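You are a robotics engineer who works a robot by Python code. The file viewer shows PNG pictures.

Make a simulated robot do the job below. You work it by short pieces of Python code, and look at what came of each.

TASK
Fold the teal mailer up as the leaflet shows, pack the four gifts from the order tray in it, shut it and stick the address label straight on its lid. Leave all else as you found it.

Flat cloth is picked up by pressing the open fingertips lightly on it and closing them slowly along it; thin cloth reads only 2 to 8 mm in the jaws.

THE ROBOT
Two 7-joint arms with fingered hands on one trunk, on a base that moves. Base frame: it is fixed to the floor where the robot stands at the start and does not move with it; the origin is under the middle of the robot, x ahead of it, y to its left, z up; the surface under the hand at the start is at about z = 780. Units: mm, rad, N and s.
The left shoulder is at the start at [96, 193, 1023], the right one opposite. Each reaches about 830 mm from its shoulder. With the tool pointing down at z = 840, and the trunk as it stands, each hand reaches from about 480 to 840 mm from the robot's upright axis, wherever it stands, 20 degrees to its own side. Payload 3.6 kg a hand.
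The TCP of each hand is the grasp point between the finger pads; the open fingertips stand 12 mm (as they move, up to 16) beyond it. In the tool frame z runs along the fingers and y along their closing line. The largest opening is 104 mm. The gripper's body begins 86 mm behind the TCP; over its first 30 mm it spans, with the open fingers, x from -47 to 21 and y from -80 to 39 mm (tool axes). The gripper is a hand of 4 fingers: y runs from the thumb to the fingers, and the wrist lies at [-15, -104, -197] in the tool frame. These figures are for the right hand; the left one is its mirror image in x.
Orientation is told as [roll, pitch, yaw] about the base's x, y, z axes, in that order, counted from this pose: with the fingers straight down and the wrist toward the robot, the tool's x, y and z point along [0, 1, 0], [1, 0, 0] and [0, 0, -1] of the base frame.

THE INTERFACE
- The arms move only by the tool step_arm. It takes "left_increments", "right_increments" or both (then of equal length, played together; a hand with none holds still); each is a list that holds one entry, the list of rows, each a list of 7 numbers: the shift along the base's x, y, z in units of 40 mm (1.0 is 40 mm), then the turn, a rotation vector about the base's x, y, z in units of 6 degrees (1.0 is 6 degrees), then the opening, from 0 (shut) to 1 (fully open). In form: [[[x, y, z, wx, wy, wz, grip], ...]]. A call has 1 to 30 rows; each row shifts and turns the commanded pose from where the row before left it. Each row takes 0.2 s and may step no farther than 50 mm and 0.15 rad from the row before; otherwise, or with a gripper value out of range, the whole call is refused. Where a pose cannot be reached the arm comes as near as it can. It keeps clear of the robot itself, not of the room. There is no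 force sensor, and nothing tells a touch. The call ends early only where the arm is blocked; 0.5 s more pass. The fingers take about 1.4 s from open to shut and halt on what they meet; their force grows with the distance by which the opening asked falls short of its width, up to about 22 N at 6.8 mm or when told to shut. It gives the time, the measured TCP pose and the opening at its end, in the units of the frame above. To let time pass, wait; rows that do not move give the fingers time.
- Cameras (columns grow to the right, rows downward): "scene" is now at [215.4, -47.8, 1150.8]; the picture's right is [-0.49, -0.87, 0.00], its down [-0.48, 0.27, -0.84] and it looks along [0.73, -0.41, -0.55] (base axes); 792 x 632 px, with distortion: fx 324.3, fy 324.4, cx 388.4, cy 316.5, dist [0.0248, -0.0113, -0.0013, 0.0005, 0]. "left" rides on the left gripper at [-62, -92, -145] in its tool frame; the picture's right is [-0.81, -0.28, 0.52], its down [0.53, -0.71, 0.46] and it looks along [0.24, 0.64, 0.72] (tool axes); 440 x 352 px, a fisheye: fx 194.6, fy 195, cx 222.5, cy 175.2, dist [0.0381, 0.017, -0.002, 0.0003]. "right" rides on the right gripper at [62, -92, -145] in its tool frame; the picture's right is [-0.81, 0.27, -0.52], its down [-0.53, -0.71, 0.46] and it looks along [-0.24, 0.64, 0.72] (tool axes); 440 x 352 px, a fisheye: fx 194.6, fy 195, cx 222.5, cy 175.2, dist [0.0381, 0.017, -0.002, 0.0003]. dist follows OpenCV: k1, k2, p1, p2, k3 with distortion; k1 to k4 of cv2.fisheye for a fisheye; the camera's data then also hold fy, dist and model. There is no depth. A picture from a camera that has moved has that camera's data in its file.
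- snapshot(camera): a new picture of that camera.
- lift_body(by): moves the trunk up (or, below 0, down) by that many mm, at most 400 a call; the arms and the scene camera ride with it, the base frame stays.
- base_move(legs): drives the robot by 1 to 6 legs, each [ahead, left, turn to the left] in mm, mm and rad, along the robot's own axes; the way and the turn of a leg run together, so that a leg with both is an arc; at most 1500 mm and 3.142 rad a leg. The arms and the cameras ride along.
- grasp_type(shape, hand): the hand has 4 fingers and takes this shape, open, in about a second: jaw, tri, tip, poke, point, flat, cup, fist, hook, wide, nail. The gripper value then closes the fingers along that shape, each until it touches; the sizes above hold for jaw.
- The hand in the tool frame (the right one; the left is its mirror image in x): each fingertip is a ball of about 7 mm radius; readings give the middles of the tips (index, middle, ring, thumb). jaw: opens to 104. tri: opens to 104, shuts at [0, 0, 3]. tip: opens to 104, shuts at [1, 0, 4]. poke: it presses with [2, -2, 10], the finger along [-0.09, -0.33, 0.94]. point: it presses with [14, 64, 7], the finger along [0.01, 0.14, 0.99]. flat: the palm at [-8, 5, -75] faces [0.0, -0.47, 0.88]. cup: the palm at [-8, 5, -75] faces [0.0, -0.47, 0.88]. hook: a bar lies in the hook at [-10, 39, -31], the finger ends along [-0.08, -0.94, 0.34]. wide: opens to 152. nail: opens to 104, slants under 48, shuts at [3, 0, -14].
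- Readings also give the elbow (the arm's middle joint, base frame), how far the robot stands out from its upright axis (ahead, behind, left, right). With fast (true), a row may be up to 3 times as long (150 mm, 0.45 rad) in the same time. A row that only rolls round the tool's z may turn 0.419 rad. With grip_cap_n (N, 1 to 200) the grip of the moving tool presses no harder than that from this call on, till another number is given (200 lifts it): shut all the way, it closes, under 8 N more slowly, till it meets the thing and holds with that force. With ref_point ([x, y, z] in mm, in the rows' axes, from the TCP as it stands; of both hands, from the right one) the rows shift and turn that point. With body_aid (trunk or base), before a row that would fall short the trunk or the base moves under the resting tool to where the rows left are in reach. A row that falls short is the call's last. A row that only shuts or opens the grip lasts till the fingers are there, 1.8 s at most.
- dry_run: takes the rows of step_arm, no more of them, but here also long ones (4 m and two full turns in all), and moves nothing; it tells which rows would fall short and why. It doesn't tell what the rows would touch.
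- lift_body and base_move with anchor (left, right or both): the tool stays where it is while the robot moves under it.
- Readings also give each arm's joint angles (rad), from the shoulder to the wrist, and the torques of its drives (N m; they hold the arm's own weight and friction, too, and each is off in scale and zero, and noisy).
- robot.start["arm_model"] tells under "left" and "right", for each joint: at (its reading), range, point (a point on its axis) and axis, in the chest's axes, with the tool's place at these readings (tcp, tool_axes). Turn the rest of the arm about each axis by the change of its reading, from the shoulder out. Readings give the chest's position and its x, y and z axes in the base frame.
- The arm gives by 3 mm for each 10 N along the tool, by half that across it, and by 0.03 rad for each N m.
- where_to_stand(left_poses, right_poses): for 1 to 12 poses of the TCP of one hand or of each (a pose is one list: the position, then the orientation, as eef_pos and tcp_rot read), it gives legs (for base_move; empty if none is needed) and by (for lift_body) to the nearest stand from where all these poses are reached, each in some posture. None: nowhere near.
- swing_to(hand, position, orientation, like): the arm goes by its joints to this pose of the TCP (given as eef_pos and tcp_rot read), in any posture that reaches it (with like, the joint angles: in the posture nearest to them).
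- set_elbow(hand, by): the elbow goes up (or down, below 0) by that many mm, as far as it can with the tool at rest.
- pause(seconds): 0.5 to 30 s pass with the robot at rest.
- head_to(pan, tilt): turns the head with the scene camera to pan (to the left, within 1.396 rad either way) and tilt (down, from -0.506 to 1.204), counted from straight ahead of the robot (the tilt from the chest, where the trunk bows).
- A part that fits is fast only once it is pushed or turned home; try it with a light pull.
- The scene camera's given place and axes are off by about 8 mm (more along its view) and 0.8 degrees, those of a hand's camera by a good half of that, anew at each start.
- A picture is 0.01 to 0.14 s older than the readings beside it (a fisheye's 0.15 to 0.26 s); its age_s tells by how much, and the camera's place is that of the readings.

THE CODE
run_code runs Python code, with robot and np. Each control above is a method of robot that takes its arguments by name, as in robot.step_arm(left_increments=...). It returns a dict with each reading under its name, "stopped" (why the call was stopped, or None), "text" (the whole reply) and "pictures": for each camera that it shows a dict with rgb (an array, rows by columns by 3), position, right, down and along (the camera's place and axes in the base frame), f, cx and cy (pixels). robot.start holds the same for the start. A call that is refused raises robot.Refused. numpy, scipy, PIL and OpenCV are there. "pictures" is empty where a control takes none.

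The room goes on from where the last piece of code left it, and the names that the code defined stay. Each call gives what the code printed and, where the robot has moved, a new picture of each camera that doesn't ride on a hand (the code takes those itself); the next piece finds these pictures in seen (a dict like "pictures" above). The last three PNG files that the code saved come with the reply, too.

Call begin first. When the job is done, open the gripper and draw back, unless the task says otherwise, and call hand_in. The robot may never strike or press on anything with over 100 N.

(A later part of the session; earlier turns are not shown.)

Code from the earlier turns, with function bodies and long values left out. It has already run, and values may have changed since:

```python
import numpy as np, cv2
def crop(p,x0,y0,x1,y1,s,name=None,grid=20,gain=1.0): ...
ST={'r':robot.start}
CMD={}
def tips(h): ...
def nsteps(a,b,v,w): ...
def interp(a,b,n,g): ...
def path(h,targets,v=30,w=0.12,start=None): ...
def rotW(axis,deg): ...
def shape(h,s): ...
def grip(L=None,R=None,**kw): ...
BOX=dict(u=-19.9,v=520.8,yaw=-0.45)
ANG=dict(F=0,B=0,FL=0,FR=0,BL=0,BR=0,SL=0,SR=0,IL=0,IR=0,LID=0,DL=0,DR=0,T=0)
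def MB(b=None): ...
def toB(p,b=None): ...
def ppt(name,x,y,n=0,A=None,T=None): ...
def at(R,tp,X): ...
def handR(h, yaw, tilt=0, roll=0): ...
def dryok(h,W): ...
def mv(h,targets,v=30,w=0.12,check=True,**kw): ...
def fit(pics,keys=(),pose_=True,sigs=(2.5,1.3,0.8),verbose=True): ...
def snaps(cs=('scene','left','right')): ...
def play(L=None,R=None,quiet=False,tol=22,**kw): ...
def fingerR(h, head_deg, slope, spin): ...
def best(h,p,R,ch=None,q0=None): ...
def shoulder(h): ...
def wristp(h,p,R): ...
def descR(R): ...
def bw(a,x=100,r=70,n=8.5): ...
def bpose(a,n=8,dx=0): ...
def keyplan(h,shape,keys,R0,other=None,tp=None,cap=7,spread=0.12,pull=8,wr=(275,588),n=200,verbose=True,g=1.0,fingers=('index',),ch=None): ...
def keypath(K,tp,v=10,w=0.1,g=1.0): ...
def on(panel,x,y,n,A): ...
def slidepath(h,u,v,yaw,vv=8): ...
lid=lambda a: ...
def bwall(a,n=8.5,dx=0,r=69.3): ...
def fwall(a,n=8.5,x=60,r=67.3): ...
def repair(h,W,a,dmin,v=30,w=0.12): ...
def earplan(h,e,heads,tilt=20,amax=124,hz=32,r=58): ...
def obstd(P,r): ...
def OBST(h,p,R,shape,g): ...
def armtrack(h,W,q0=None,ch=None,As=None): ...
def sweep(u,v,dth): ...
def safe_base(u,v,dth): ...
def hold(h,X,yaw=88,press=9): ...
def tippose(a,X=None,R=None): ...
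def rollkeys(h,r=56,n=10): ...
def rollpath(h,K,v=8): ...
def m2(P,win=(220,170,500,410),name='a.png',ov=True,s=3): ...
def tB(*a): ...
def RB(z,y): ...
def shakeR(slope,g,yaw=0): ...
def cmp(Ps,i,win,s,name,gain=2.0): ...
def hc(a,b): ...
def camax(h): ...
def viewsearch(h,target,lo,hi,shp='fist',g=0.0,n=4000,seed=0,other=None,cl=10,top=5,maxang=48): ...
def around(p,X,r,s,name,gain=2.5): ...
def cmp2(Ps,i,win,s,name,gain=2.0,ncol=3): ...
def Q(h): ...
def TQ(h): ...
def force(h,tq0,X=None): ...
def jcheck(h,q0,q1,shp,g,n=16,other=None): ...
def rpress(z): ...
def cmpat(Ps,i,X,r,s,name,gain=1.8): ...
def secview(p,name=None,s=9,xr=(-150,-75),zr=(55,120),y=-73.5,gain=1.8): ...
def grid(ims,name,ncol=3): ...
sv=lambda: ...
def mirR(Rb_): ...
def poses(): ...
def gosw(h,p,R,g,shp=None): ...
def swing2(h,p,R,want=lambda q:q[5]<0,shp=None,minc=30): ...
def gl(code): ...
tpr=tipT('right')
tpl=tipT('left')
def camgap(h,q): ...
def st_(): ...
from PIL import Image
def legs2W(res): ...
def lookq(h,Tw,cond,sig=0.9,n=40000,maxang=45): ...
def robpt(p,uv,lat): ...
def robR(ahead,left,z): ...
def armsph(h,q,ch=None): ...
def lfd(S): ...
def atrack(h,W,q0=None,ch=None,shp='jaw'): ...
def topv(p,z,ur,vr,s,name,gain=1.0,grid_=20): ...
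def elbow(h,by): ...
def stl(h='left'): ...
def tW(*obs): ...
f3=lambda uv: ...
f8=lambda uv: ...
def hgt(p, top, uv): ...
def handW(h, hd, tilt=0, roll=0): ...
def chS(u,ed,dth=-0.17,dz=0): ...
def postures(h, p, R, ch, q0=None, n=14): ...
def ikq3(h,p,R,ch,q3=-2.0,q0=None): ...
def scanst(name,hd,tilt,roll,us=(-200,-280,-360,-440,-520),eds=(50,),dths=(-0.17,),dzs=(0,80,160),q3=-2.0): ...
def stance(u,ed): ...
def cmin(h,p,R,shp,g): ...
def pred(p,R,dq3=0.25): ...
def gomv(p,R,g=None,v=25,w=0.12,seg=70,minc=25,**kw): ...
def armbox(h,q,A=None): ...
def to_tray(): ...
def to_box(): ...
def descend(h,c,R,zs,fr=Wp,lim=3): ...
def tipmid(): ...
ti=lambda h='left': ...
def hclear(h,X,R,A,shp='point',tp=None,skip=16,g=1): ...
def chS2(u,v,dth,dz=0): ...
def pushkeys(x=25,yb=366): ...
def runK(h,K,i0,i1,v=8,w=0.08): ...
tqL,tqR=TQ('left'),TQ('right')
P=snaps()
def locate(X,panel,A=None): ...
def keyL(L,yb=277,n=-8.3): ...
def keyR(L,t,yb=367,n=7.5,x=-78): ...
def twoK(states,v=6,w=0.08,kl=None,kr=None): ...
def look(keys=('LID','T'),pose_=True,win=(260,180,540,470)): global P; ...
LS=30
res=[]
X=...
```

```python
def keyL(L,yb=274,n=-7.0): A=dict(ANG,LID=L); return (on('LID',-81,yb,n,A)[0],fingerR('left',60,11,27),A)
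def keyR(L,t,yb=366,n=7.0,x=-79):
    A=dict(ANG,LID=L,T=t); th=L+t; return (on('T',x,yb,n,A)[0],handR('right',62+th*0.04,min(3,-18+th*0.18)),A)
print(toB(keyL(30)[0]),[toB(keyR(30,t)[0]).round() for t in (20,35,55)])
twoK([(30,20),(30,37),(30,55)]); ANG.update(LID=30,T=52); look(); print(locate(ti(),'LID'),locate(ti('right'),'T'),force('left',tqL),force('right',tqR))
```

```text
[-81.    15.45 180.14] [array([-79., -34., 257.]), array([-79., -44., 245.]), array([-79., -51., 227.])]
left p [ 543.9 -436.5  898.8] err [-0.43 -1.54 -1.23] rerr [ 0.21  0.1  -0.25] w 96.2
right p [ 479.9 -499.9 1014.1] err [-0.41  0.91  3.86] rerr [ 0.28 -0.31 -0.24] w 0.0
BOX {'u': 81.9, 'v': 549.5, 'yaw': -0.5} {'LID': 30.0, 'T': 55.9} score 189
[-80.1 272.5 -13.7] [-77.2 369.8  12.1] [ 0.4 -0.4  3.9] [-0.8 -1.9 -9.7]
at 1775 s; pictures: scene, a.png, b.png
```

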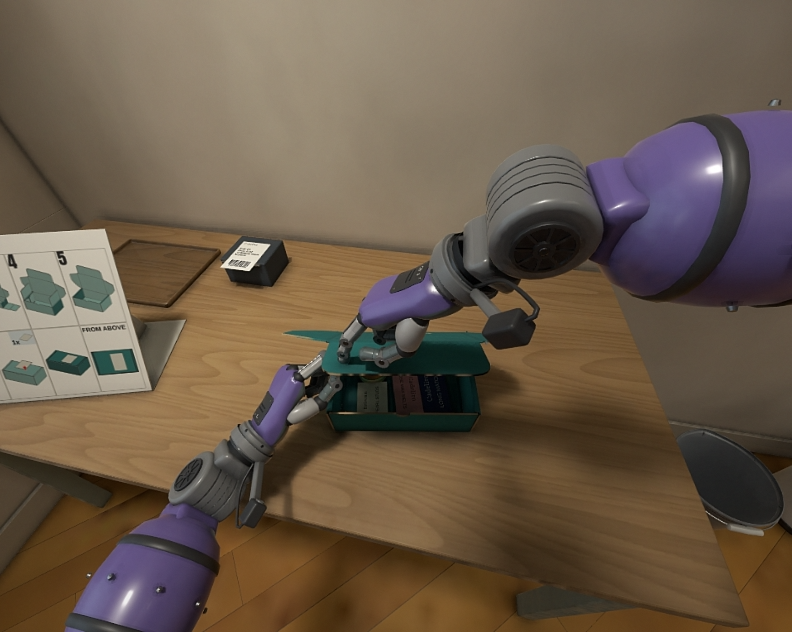

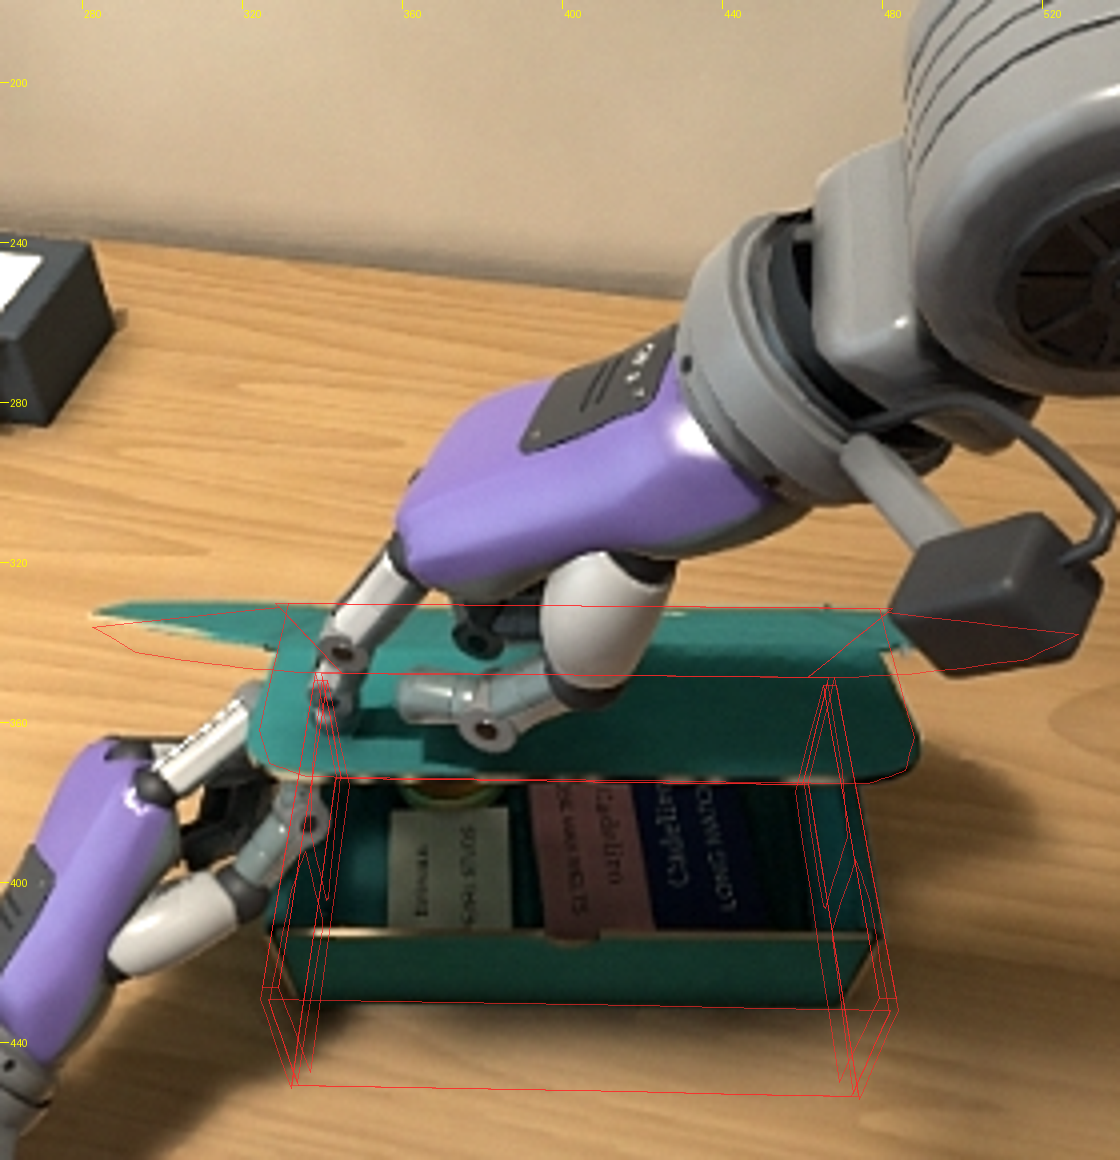

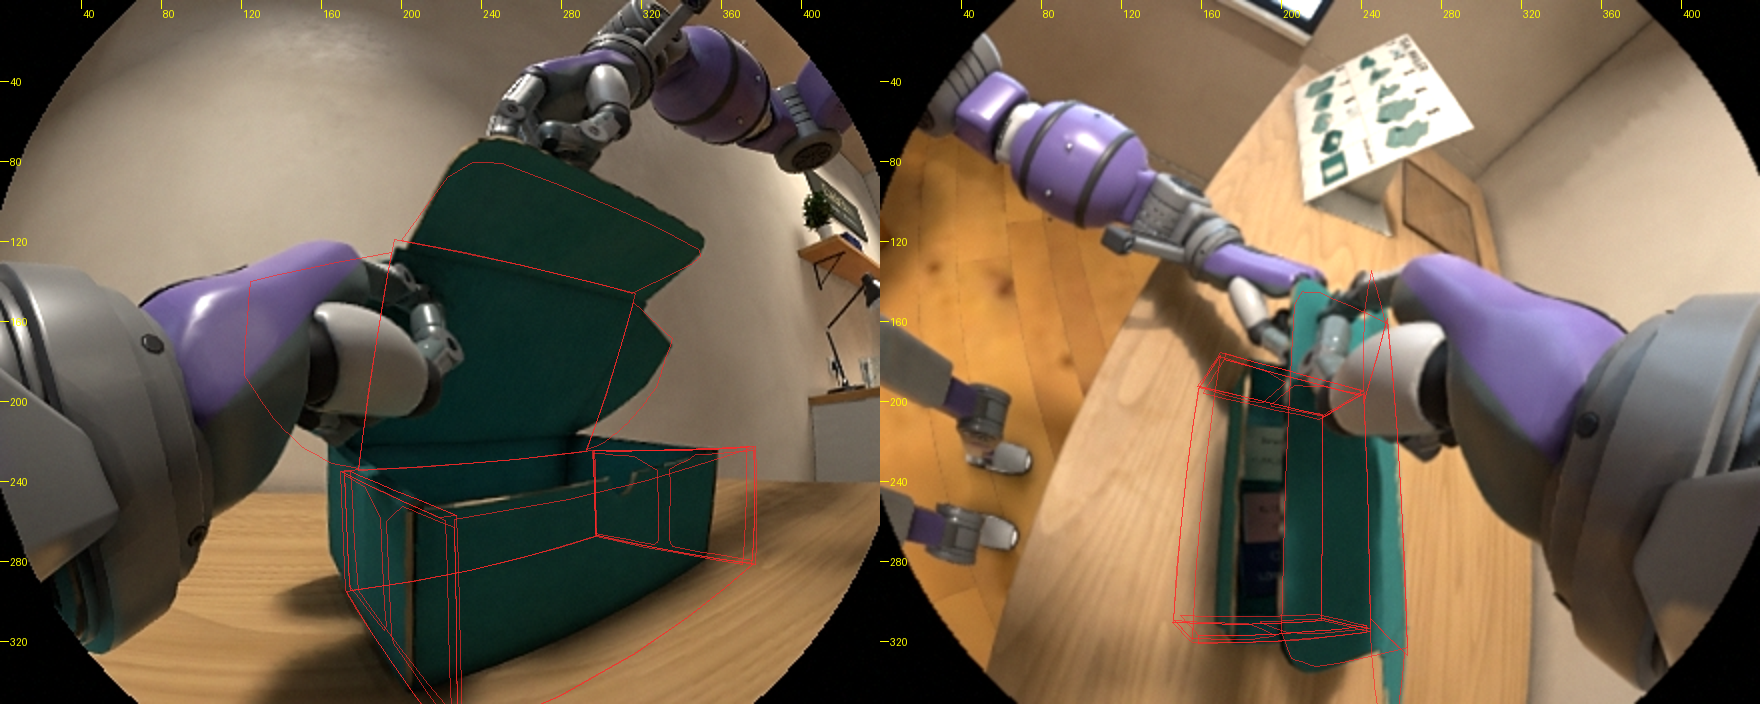

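```python
pr,Rr=CMD['right']; M=MB()
mv('right',[(pr+M@np.array([0,8,18.]),Rr,1),(pr+M@np.array([0,20,40.]),Rr,1)],v=4,quiet=True)
P=snaps(); Image.fromarray(P[1]['rgb']).resize((880,704)).save('c.png')
mv('right',[(pr+M@np.array([0,40,75.]),Rr,1),(pr+M@np.array([0,50,140.]),Rr,1)],v=6,quiet=True)
robot.pause(seconds=1.0); P=snaps()
BOX.update(u=82,v=590,yaw=0); ANG.update(LID=15,T=8)
m2(P,win=(260,180,540,470),s=4,ov=True)
```

```text
at 1782 s; pictures: scene, c.png, a.png, b.png
```

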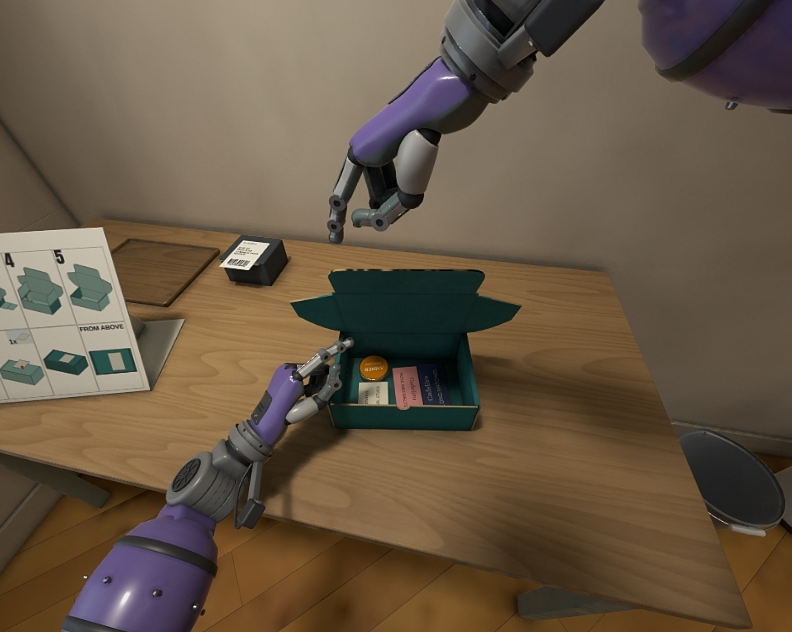

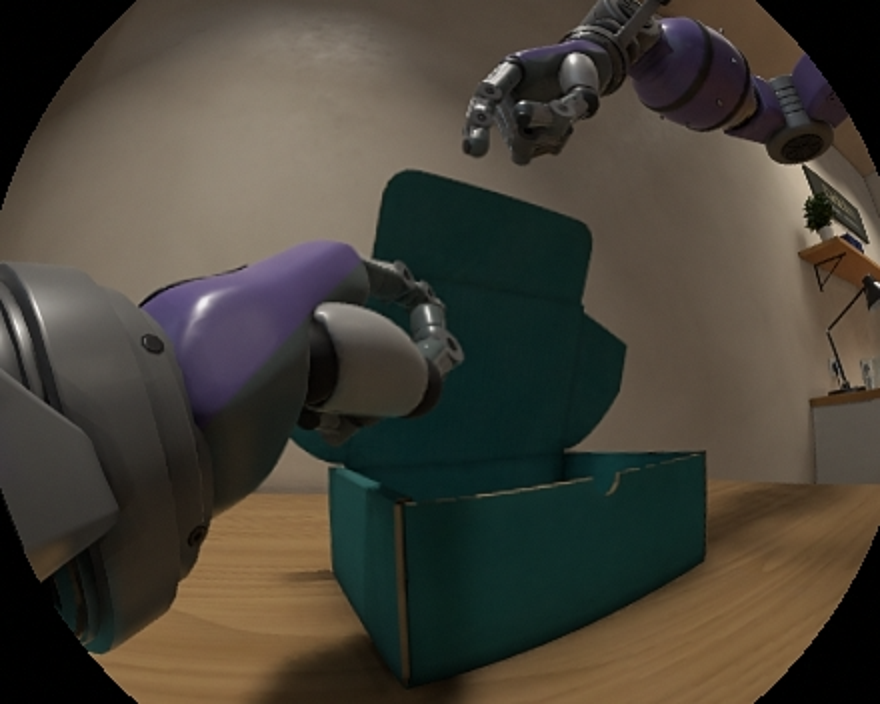

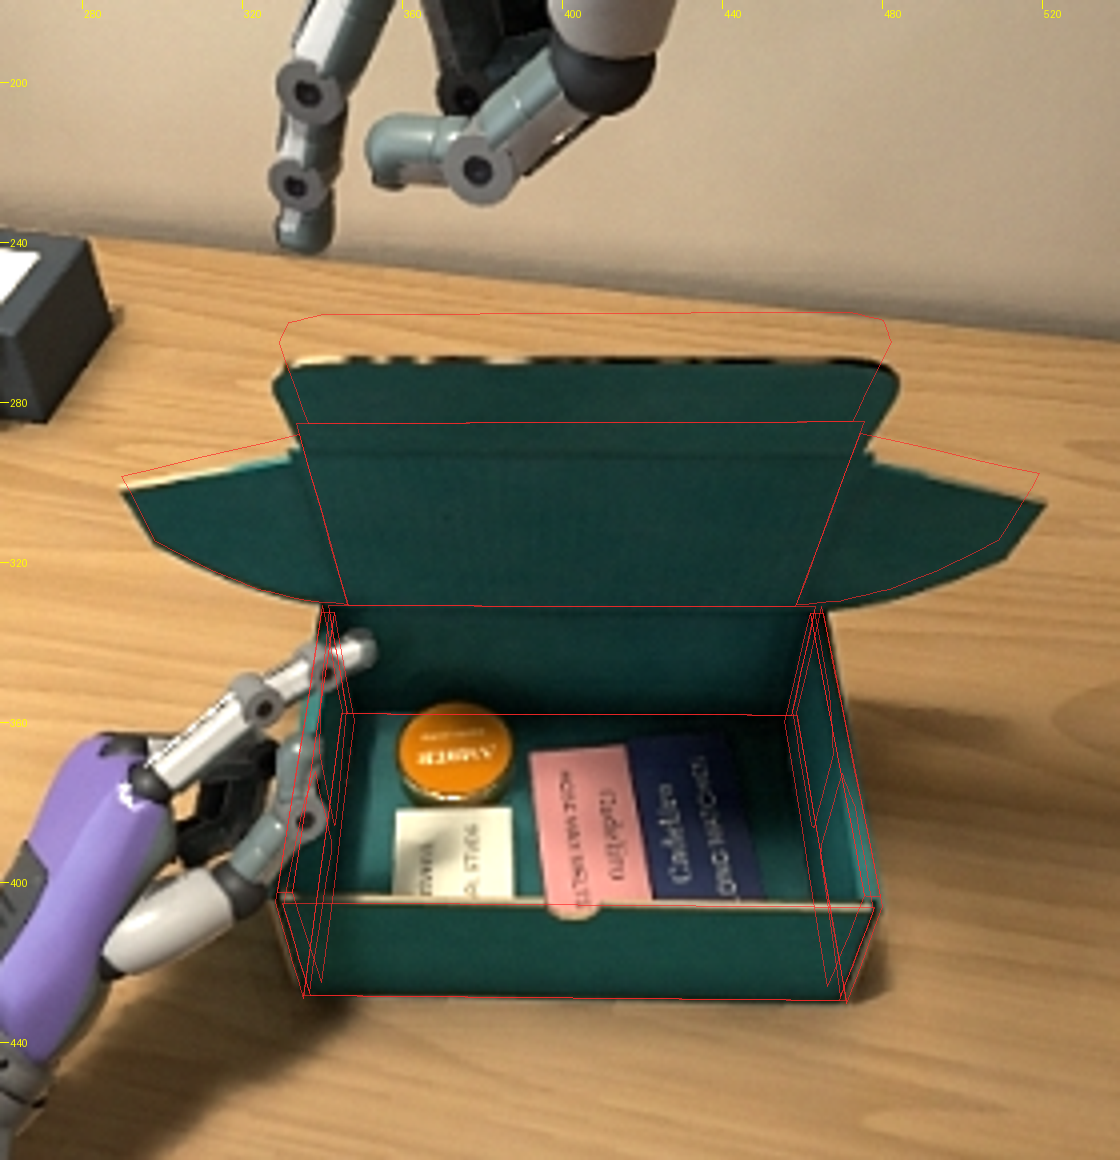

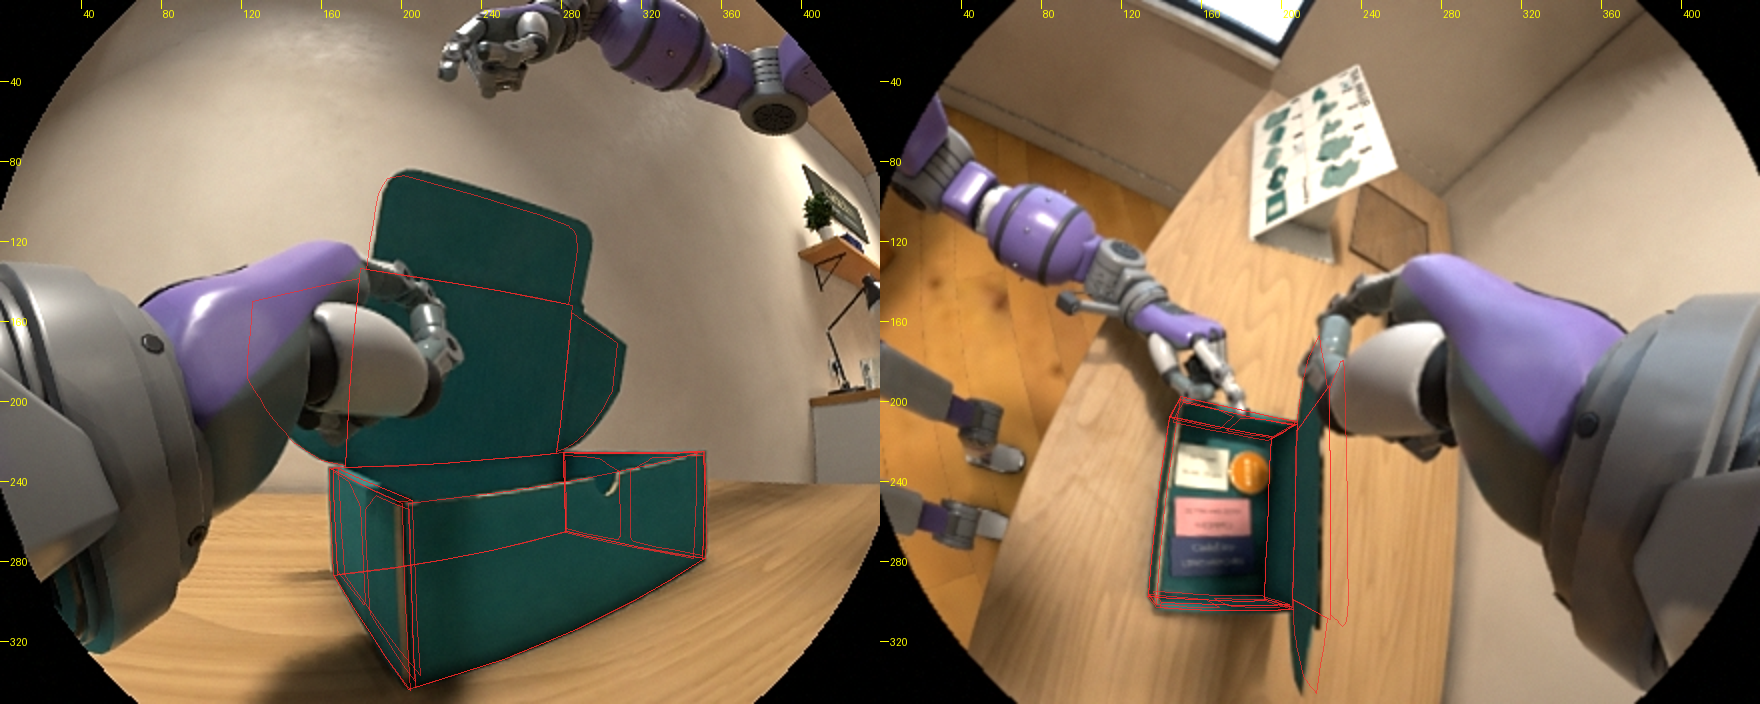

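```python
ANG.update(LID=20,T=8); BOX.update(u=82,v=590,yaw=-0.5)
fit(P,('LID','T'),pose_=True); fit(P,('LID','T','DL','DR','B'),pose_=True); print(ANG)
m2(P,win=(260,180,540,470),s=4,ov=True)
```

```text
BOX {'u': 82.2, 'v': 589.2, 'yaw': -0.6} {'LID': 19.6, 'T': 7.1} score 627
BOX {'u': 82.1, 'v': 589.4, 'yaw': -0.4} {'LID': 19.6, 'T': 7.3, 'DL': 1.4, 'DR': 4.2, 'B': 89.5} score 629
{'F': 89.0, 'B': 89.5, 'FL': 91.5, 'FR': 88.65000000000002, 'BL': 91.85000000000001, 'BR': 90.15000000000002, 'SL': 90.09999999999998, 'SR': 90.0, 'IL': 179.0, 'IR': 179.0, 'LID': 19.6, 'DL': 1.350000000000001, 'DR': 4.2, 'T': 7.300000000000001}
at 1782 s; pictures: a.png, b.png
```

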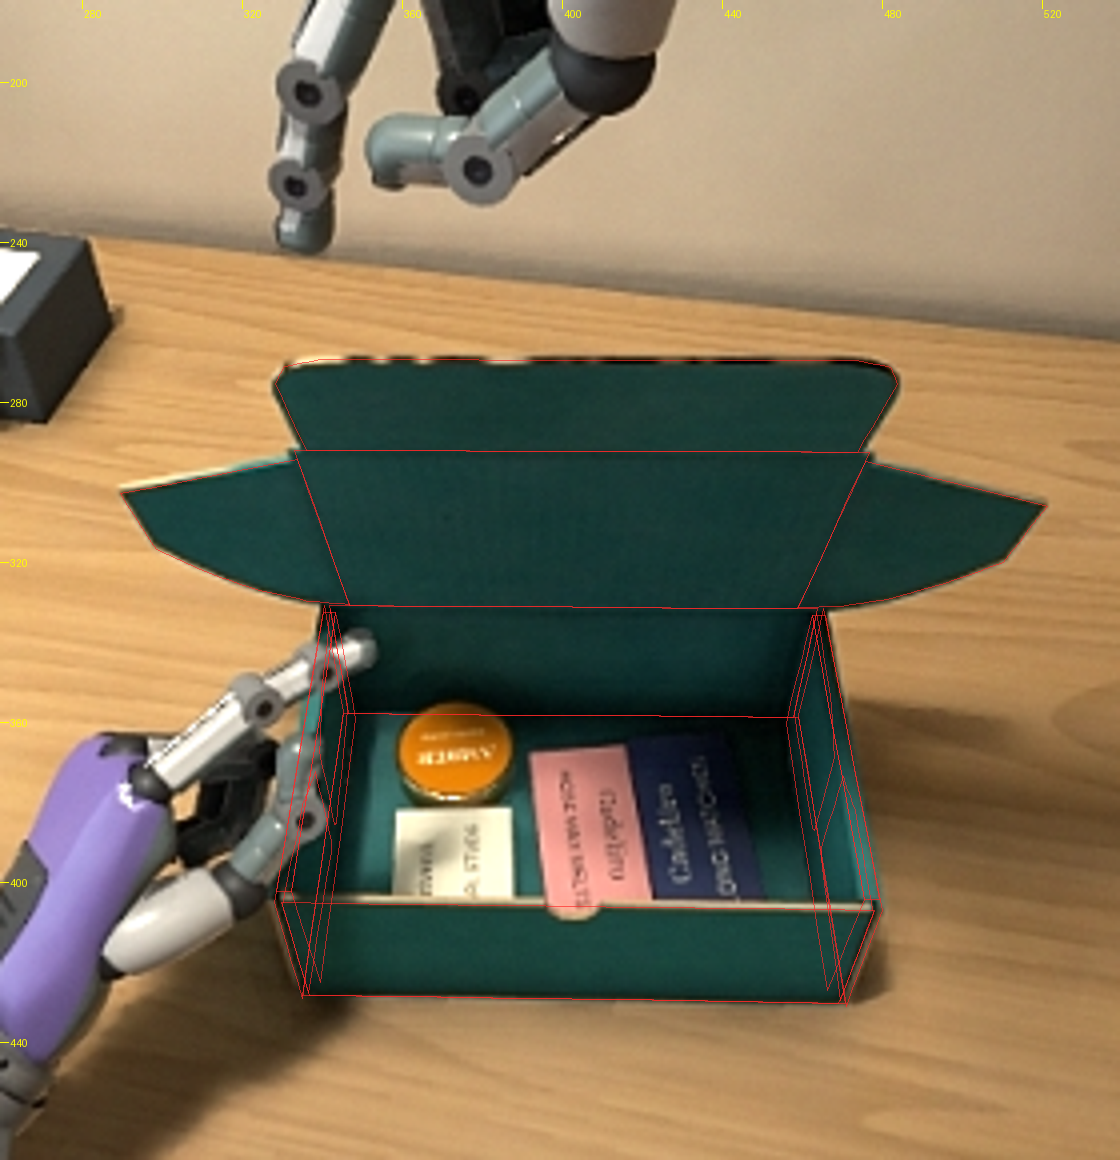

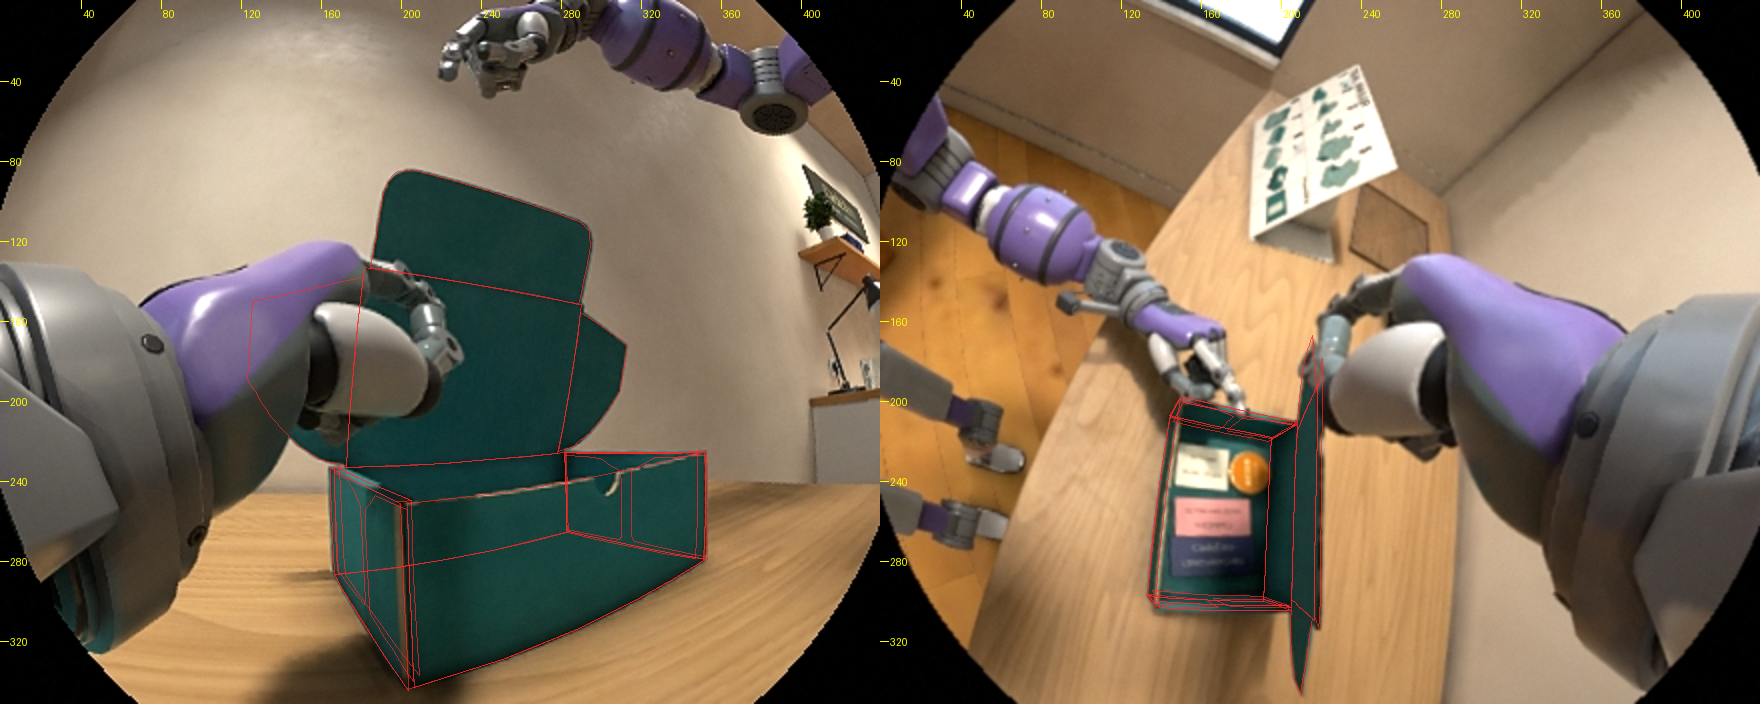

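```python
tpP=np.array([1,-1.4,4.5]); YB=372
def keyP(L,t,tilt=None,x=0,yb=None):
    A=dict(ANG,LID=L,T=t); th=L+t
    tilt=(th if th<60 else 60+(th-60)*0.6) if tilt is None else tilt
    return (on('T',x,yb or YB,0,A)[0],handR('right',0,tilt),A)
SEQ=[(19.6,7.3),(8,11),(-3,17),(-11,30),(-14,50),(-14,70),(-13,90),(-10,110)]
q=None
for s in SEQ:
    X,R,A=keyP(*s); p=at(R,tpP,X); b=best('right',p,R,q0=q); q=b[0][1]
    print(s,toB(X).round(),hclear('right',X,R,A,'tip',tpP,22,0),b[0][0],b[1],q.round(2),armbox('right',q,A),camgap('right',q),round(np.linalg.norm(wristp('right',p,R)-shoulder('right'))))
pl,Rl=CMD['left']
mv('left',[(pl+MB()@np.array([-110,-30,20.]),Rl,1)],v=20); stl()
```

```text
(19.6, 7.3) [  0.   1. 282.] (3.7, 'T') 0.0 0.18 [ 1.62  0.48 -1.32  2.26  0.21 -1.83  1.41] (128, 'T') 97 311
(8, 11) [ -0.  38. 292.] (3.7, 'T') 0.0 0.32 [ 1.77  0.48 -1.33  2.06  0.49 -1.69  1.4 ] (142, 'T') 100 359
(-3, 17) [  0.  72. 294.] (3.7, 'T') 0.0 0.44 [ 1.87  0.47 -1.38  1.88  0.65 -1.56  1.35] (155, 'T') 101 403
(-11, 30) [  0.  88. 290.] (3.7, 'T') 0.0 0.5 [ 1.87  0.47 -1.43  1.87  0.55 -1.51  1.39] (158, 'T') 104 403
(-14, 50) [  0.  79. 280.] (3.7, 'T') 0.0 0.44 [ 1.72  0.5  -1.49  2.04  0.08 -1.56  1.51] (158, 'T') 105 365
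(-14, 70) [ -0.  64. 265.] (3.7, 'T') 0.0 0.45 [ 1.4   0.5  -1.47  2.06 -0.58 -1.54  1.5 ] (157, 'SR') 106 360
(-13, 90) [  0.  52. 245.] (5.1, 'T') 0.0 0.58 [ 1.12  0.47 -1.38  1.93 -1.08 -1.39  1.58] (106, 'F') 109 389
(-10, 110) [ -0.  44. 222.] (4.7, 'T') 0.0 0.67 [ 0.95  0.41 -1.31  1.7  -1.53 -1.33  1.83] (50, 'F') 109 440
left p [ 538.3 -321.8  920. ] err [-0.78 -0.74 -0.03] rerr [ 0.07  0.01 -0.21] w 0.3
  elbow [-255.   81.  167.] [ 0.1   0.44  0.12  1.71  2.48 -0.88 -1.48] leaf arm 218 hand 221 cam 39 tcp [-116.7  507.5  140. ]
at 1784 s; pictures: scene
```

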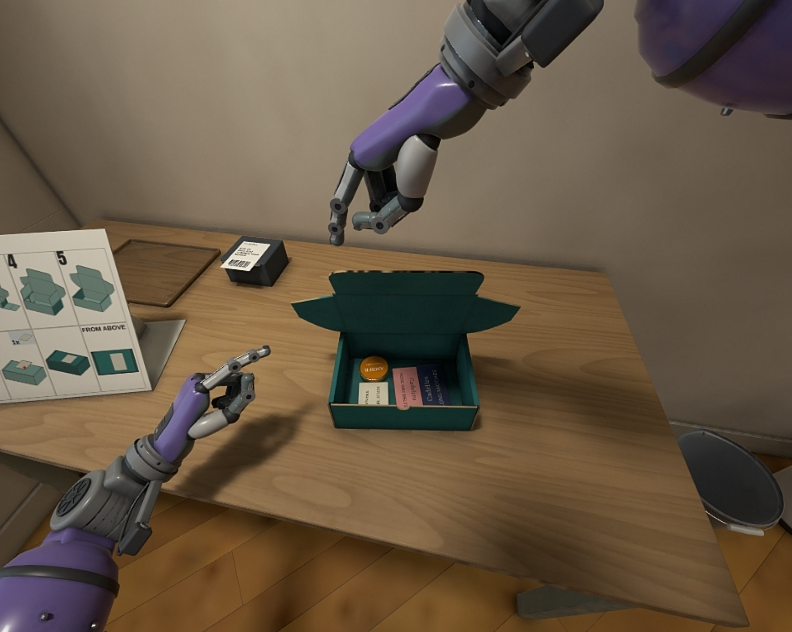

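```python
pr,Rr=CMD['right']; mv('right',[(pr+[0,0,20],Rr,1)],v=20,quiet=True)
shape('right','tip')
X,R,A=keyP(19.6,7.3,tilt=18); up=MB()@np.array([0,-np.sin(np.radians(27)),np.cos(np.radians(27))])
T2=[(at(R,tpP,X+up*60+MB()@np.array([0,25,10.])),R,0.4)]
W=path('right',T2,25,0.12); print(dryok('right',W)[:200],min(cmin('right',w[0],w[1],'tip',w[2]) for w in W))
mv('right',T2,v=25)
mv('right',[(at(R,tpP,X+up*35),R,0.35),(at(R,tpP,X),R,0.35)],v=10); print(Q('right'))
robot.pause(seconds=0.5); P=snaps(); m2(P,win=(260,180,540,470),s=4,ov=True)
print([locate(toB(t),'T') for t in tips('right')])
```

```text
every row is in reach (30, '')
right p [ 574.9 -533.9 1129.6] err [ 0.13  0.22 -0.19] rerr [ 0.12  0.28 -0.02] w 42.6
right p [ 577.7 -535.9 1066.1] err [ 0.74 -1.29 -0.23] rerr [-0.11  0.27  0.19] w 37.2
[ 2.15  0.49 -1.77  2.18  0.7  -1.56  1.78]
[array([  0.5, 368.1,  27.2]), array([ 11. , 423.2,   6. ]), array([ 27.4, 431.4,   4.2]), array([  2.2, 376.6, -23.1])]
at 1790 s; pictures: scene, a.png, b.png
```

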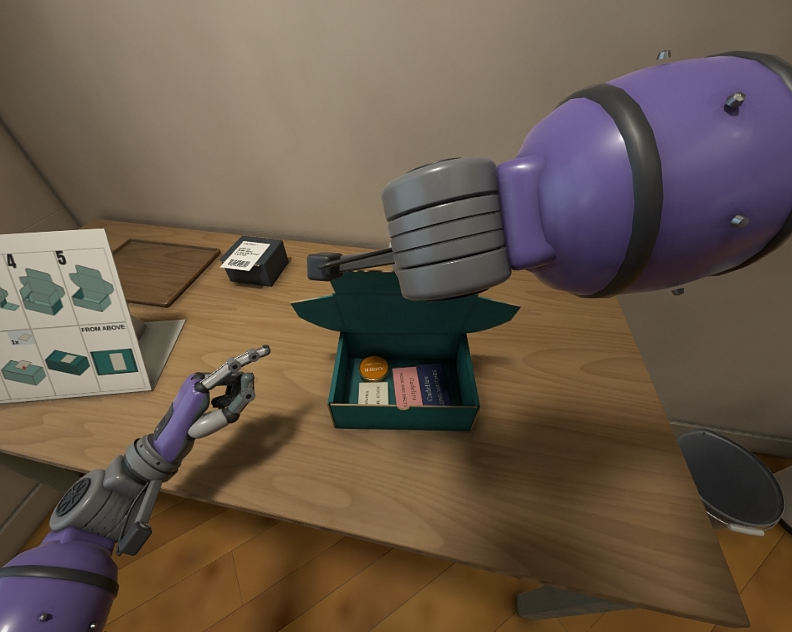

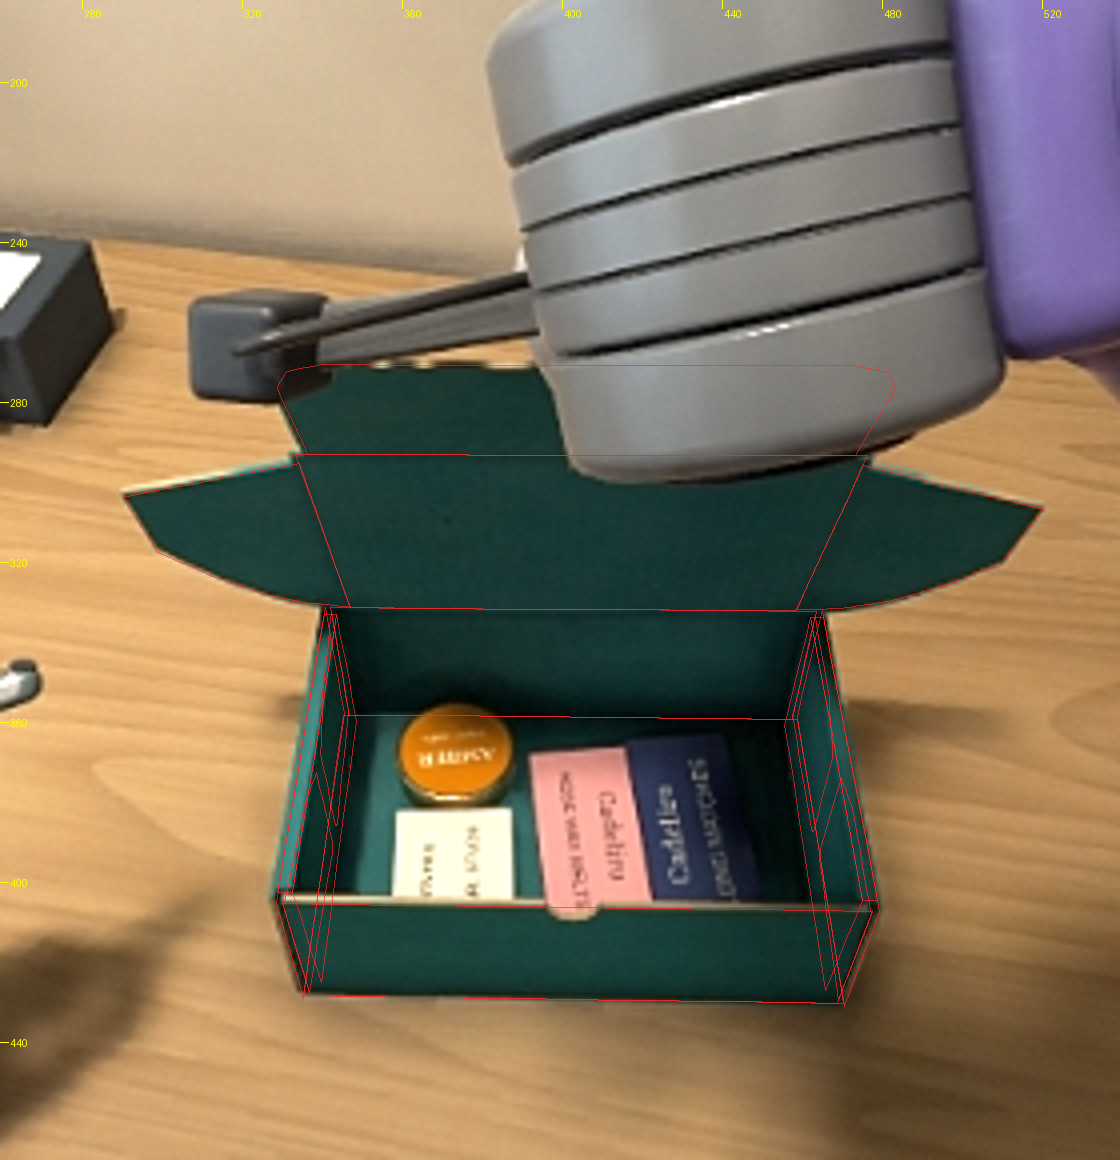

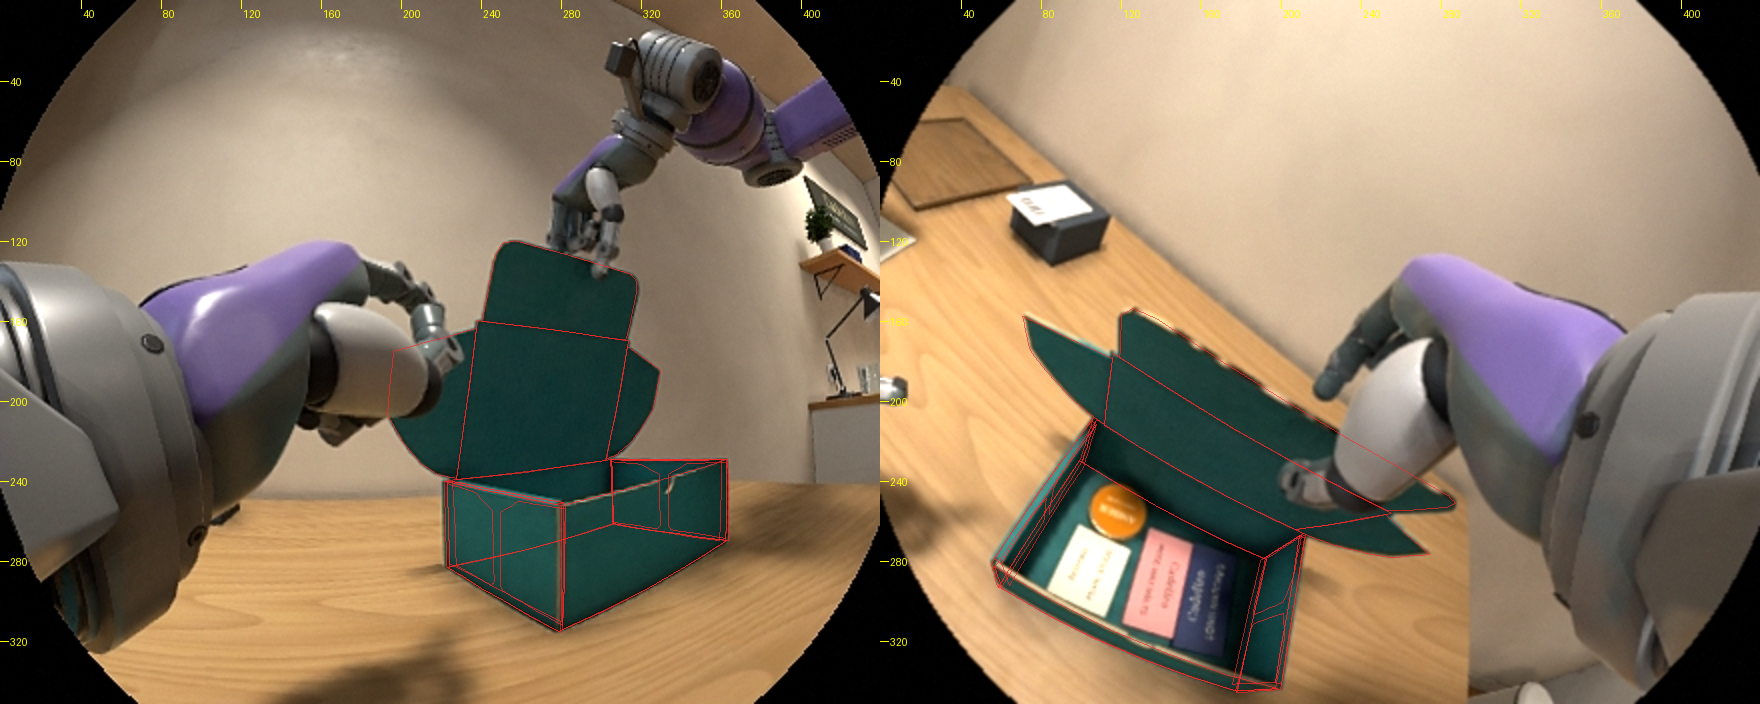

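```python
X,R,A=keyP(19.6,7.3,tilt=24); mv('right',[(at(R,tpP,X),R,0.35)],v=10,quiet=True)
grip(R=0.0,grip_cap_n=22); print([locate(toB(t),'T') for t in tips('right')],ST['r']['right_fingertips'])
tqR=TQ('right')
def runP(states,v=6,w=0.06,**kw):
    pr,Rr=CMD['right']; a=(pr+Rr@tpP,Rr); W=[]
    for s in states:
        b=keyP(*s,**kw)[:2]; n=nsteps(a,b,v,w); W+=[(at(R,tpP,X),R,0) for X,R,_ in interp(a,b,n,0)]; a=b
    t=dryok('right',W); assert 'every row' in t,t
    play(R=W); ANG.update(LID=states[-1][0],T=states[-1][1])
runP([(8,10),(-3,16)]); look(('LID','T','B'))
print([locate(toB(t),'T') for t in tips('right')],force('right',tqR))
```

```text
right p [ 578.4 -536.3 1064.8] err [ 1.92 -1.8  -1.5 ] rerr [-0.07  0.18  0.08] w 0.0
[array([ -0.3, 369.2,   7. ]), array([ 11.7, 423.1,   1.2]), array([ 26.9, 431.9,  -0.8]), array([  2.5, 371.5,  -5.9])] [[2.6, 4.3, 4.7], [-9.4, -4.0, -48.9], [-24.6, -6.4, -57.6], [-0.1, -8.7, 3.0]]
right p [ 650.1 -550.3 1077.3] err [ 2.25  0.18 -1.95] rerr [-0.09  0.13 -0.18] w 0.0
BOX {'u': 88.0, 'v': 618.0, 'yaw': 8.2} {'LID': 6.4, 'T': 4.3, 'B': 90.8} score 718
[array([ -0. , 370.1,   8.3]), array([  8.4, 434. ,  -2.5]), array([ 24.4, 442.3,  -5.8]), array([  0.6, 372.2,  -3.3])] [ 0.6 -1.1  5.3]
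at 1797 s; pictures: scene, a.png, b.png
```

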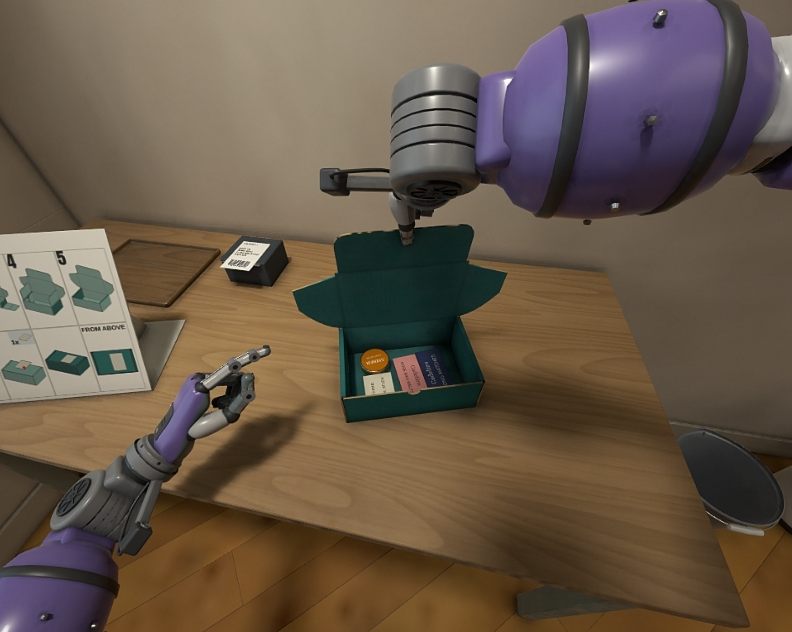

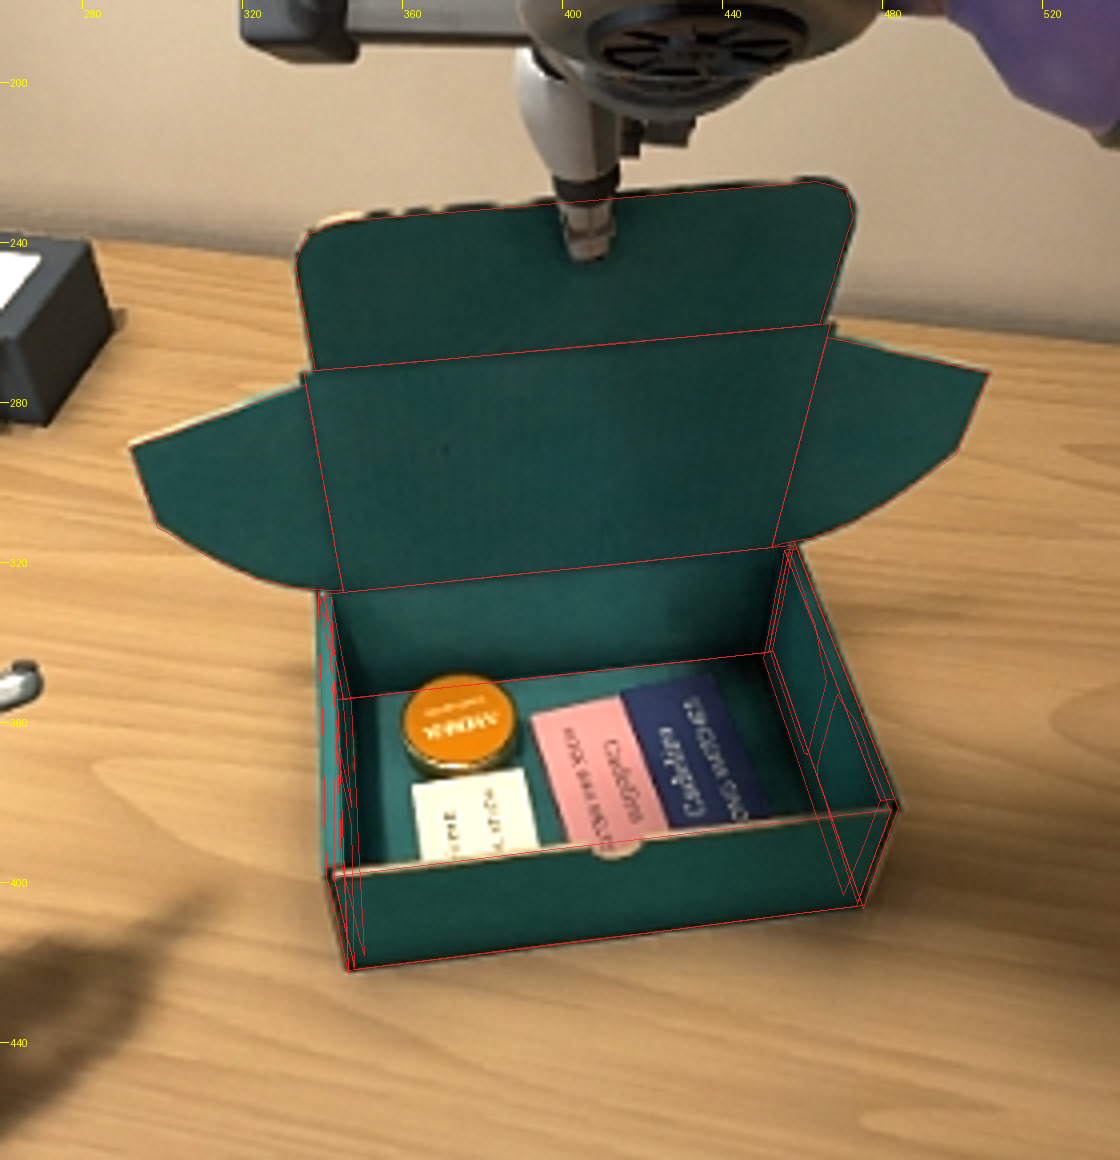

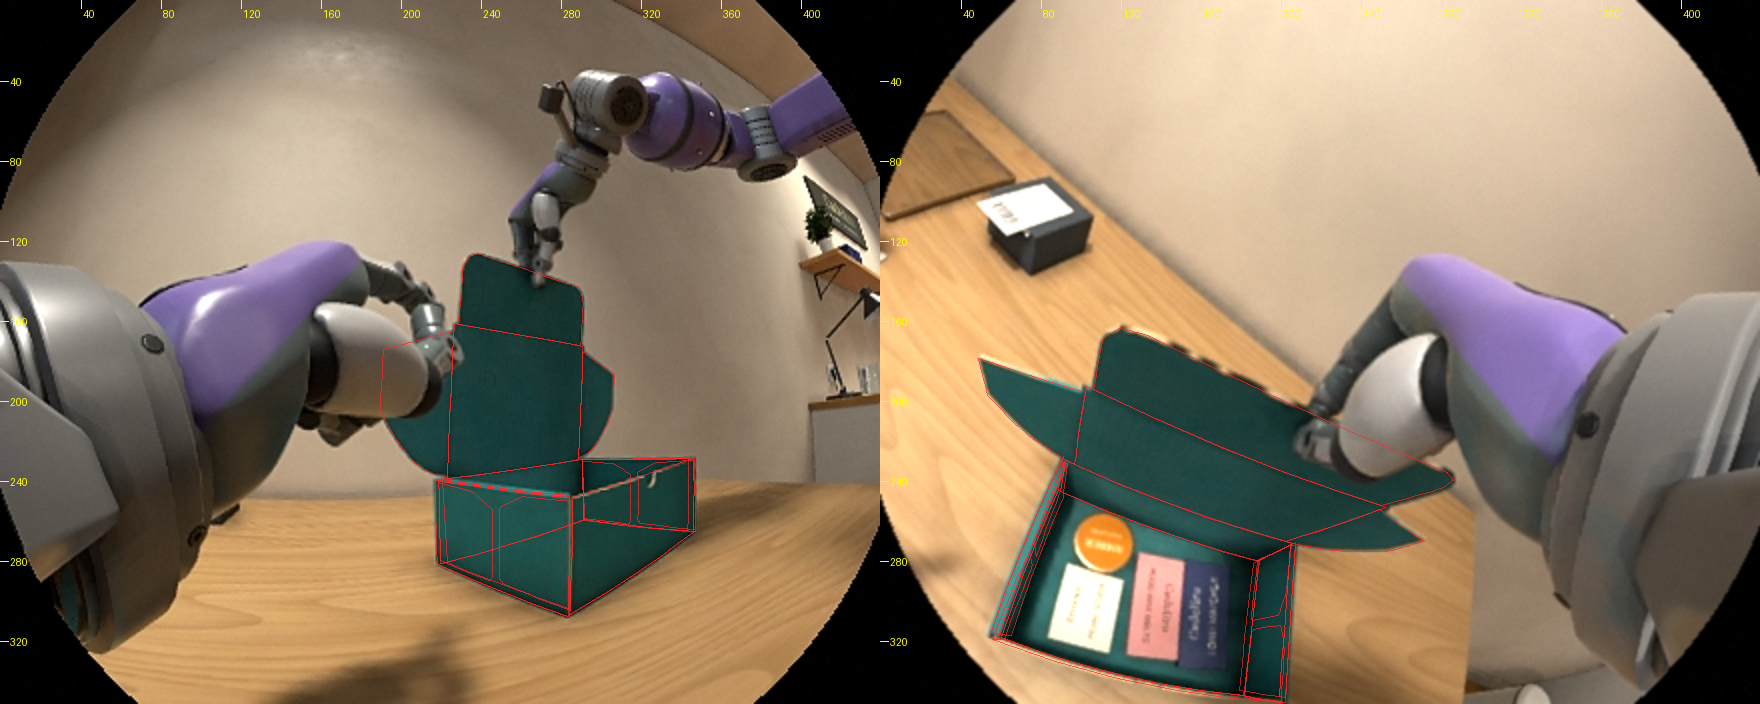

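```python
ANG['B']=90; X,R,A=keyP(6.4,4.3); pr,Rr=CMD['right']; print(toB(X),toB(pr+Rr@tpP))
def keyP(L,t,tilt=None,x=0,yb=None):
    A=dict(ANG,LID=L,T=t); th=L+t
    tilt=(th if th<60 else 60+(th-60)*0.6) if tilt is None else tilt
    return (on('T',x,yb or YB,0,A)[0],rotW([0,0,1],0)@handR('right',YAWP,tilt),A)
YAWP=-6; YB=371
print([toB(keyP(*s)[0]).round(1) for s in [(3,20),(-1,33),(-6,45)]],descR(Rr),descR(keyP(3,20)[1]))
```

```text
[  0.    48.55 294.29] [  1.06  44.92 294.55]
[array([ -0. ,  45.1, 290.3]), array([  0. ,  47.1, 286.1]), array([ -0. ,  54.2, 281. ])] z[ 0.03  0.22 -0.97] y[0.15 0.96 0.22] z[ 0.04  0.39 -0.92] y[0.1  0.92 0.39]
at 1797 s; pictures: none, as the robot has not moved
```

```python
YAWP=-9; tqR=TQ('right')
runP([(3,20),(-1,33),(-5,45)],v=2,w=0.05); print(force('right',tqR)); look(('LID','T','B'))
print([locate(toB(t),'T') for t in tips('right')],force('right',tqR))
```

```text
right p [ 651.7 -549.9 1068.5] err [ 0.09 -0.56  3.62] rerr [ 0.39 -0.26  0.19] w 0.0
[ 0.1 -0.4 -9.6]
BOX {'u': 84.8, 'v': 633.0, 'yaw': 8.7} {'LID': 4.6, 'T': 26.3, 'B': 90.0} score 305
[array([  1.4, 369.8,   8. ]), array([  5.5, 431.2, -12.7]), array([ 21. , 440. , -16.9]), array([  2.9, 370. ,  -3.8])] [ 0.1 -0.4 -9.6]
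at 1800 s; pictures: scene, a.png, b.png
```

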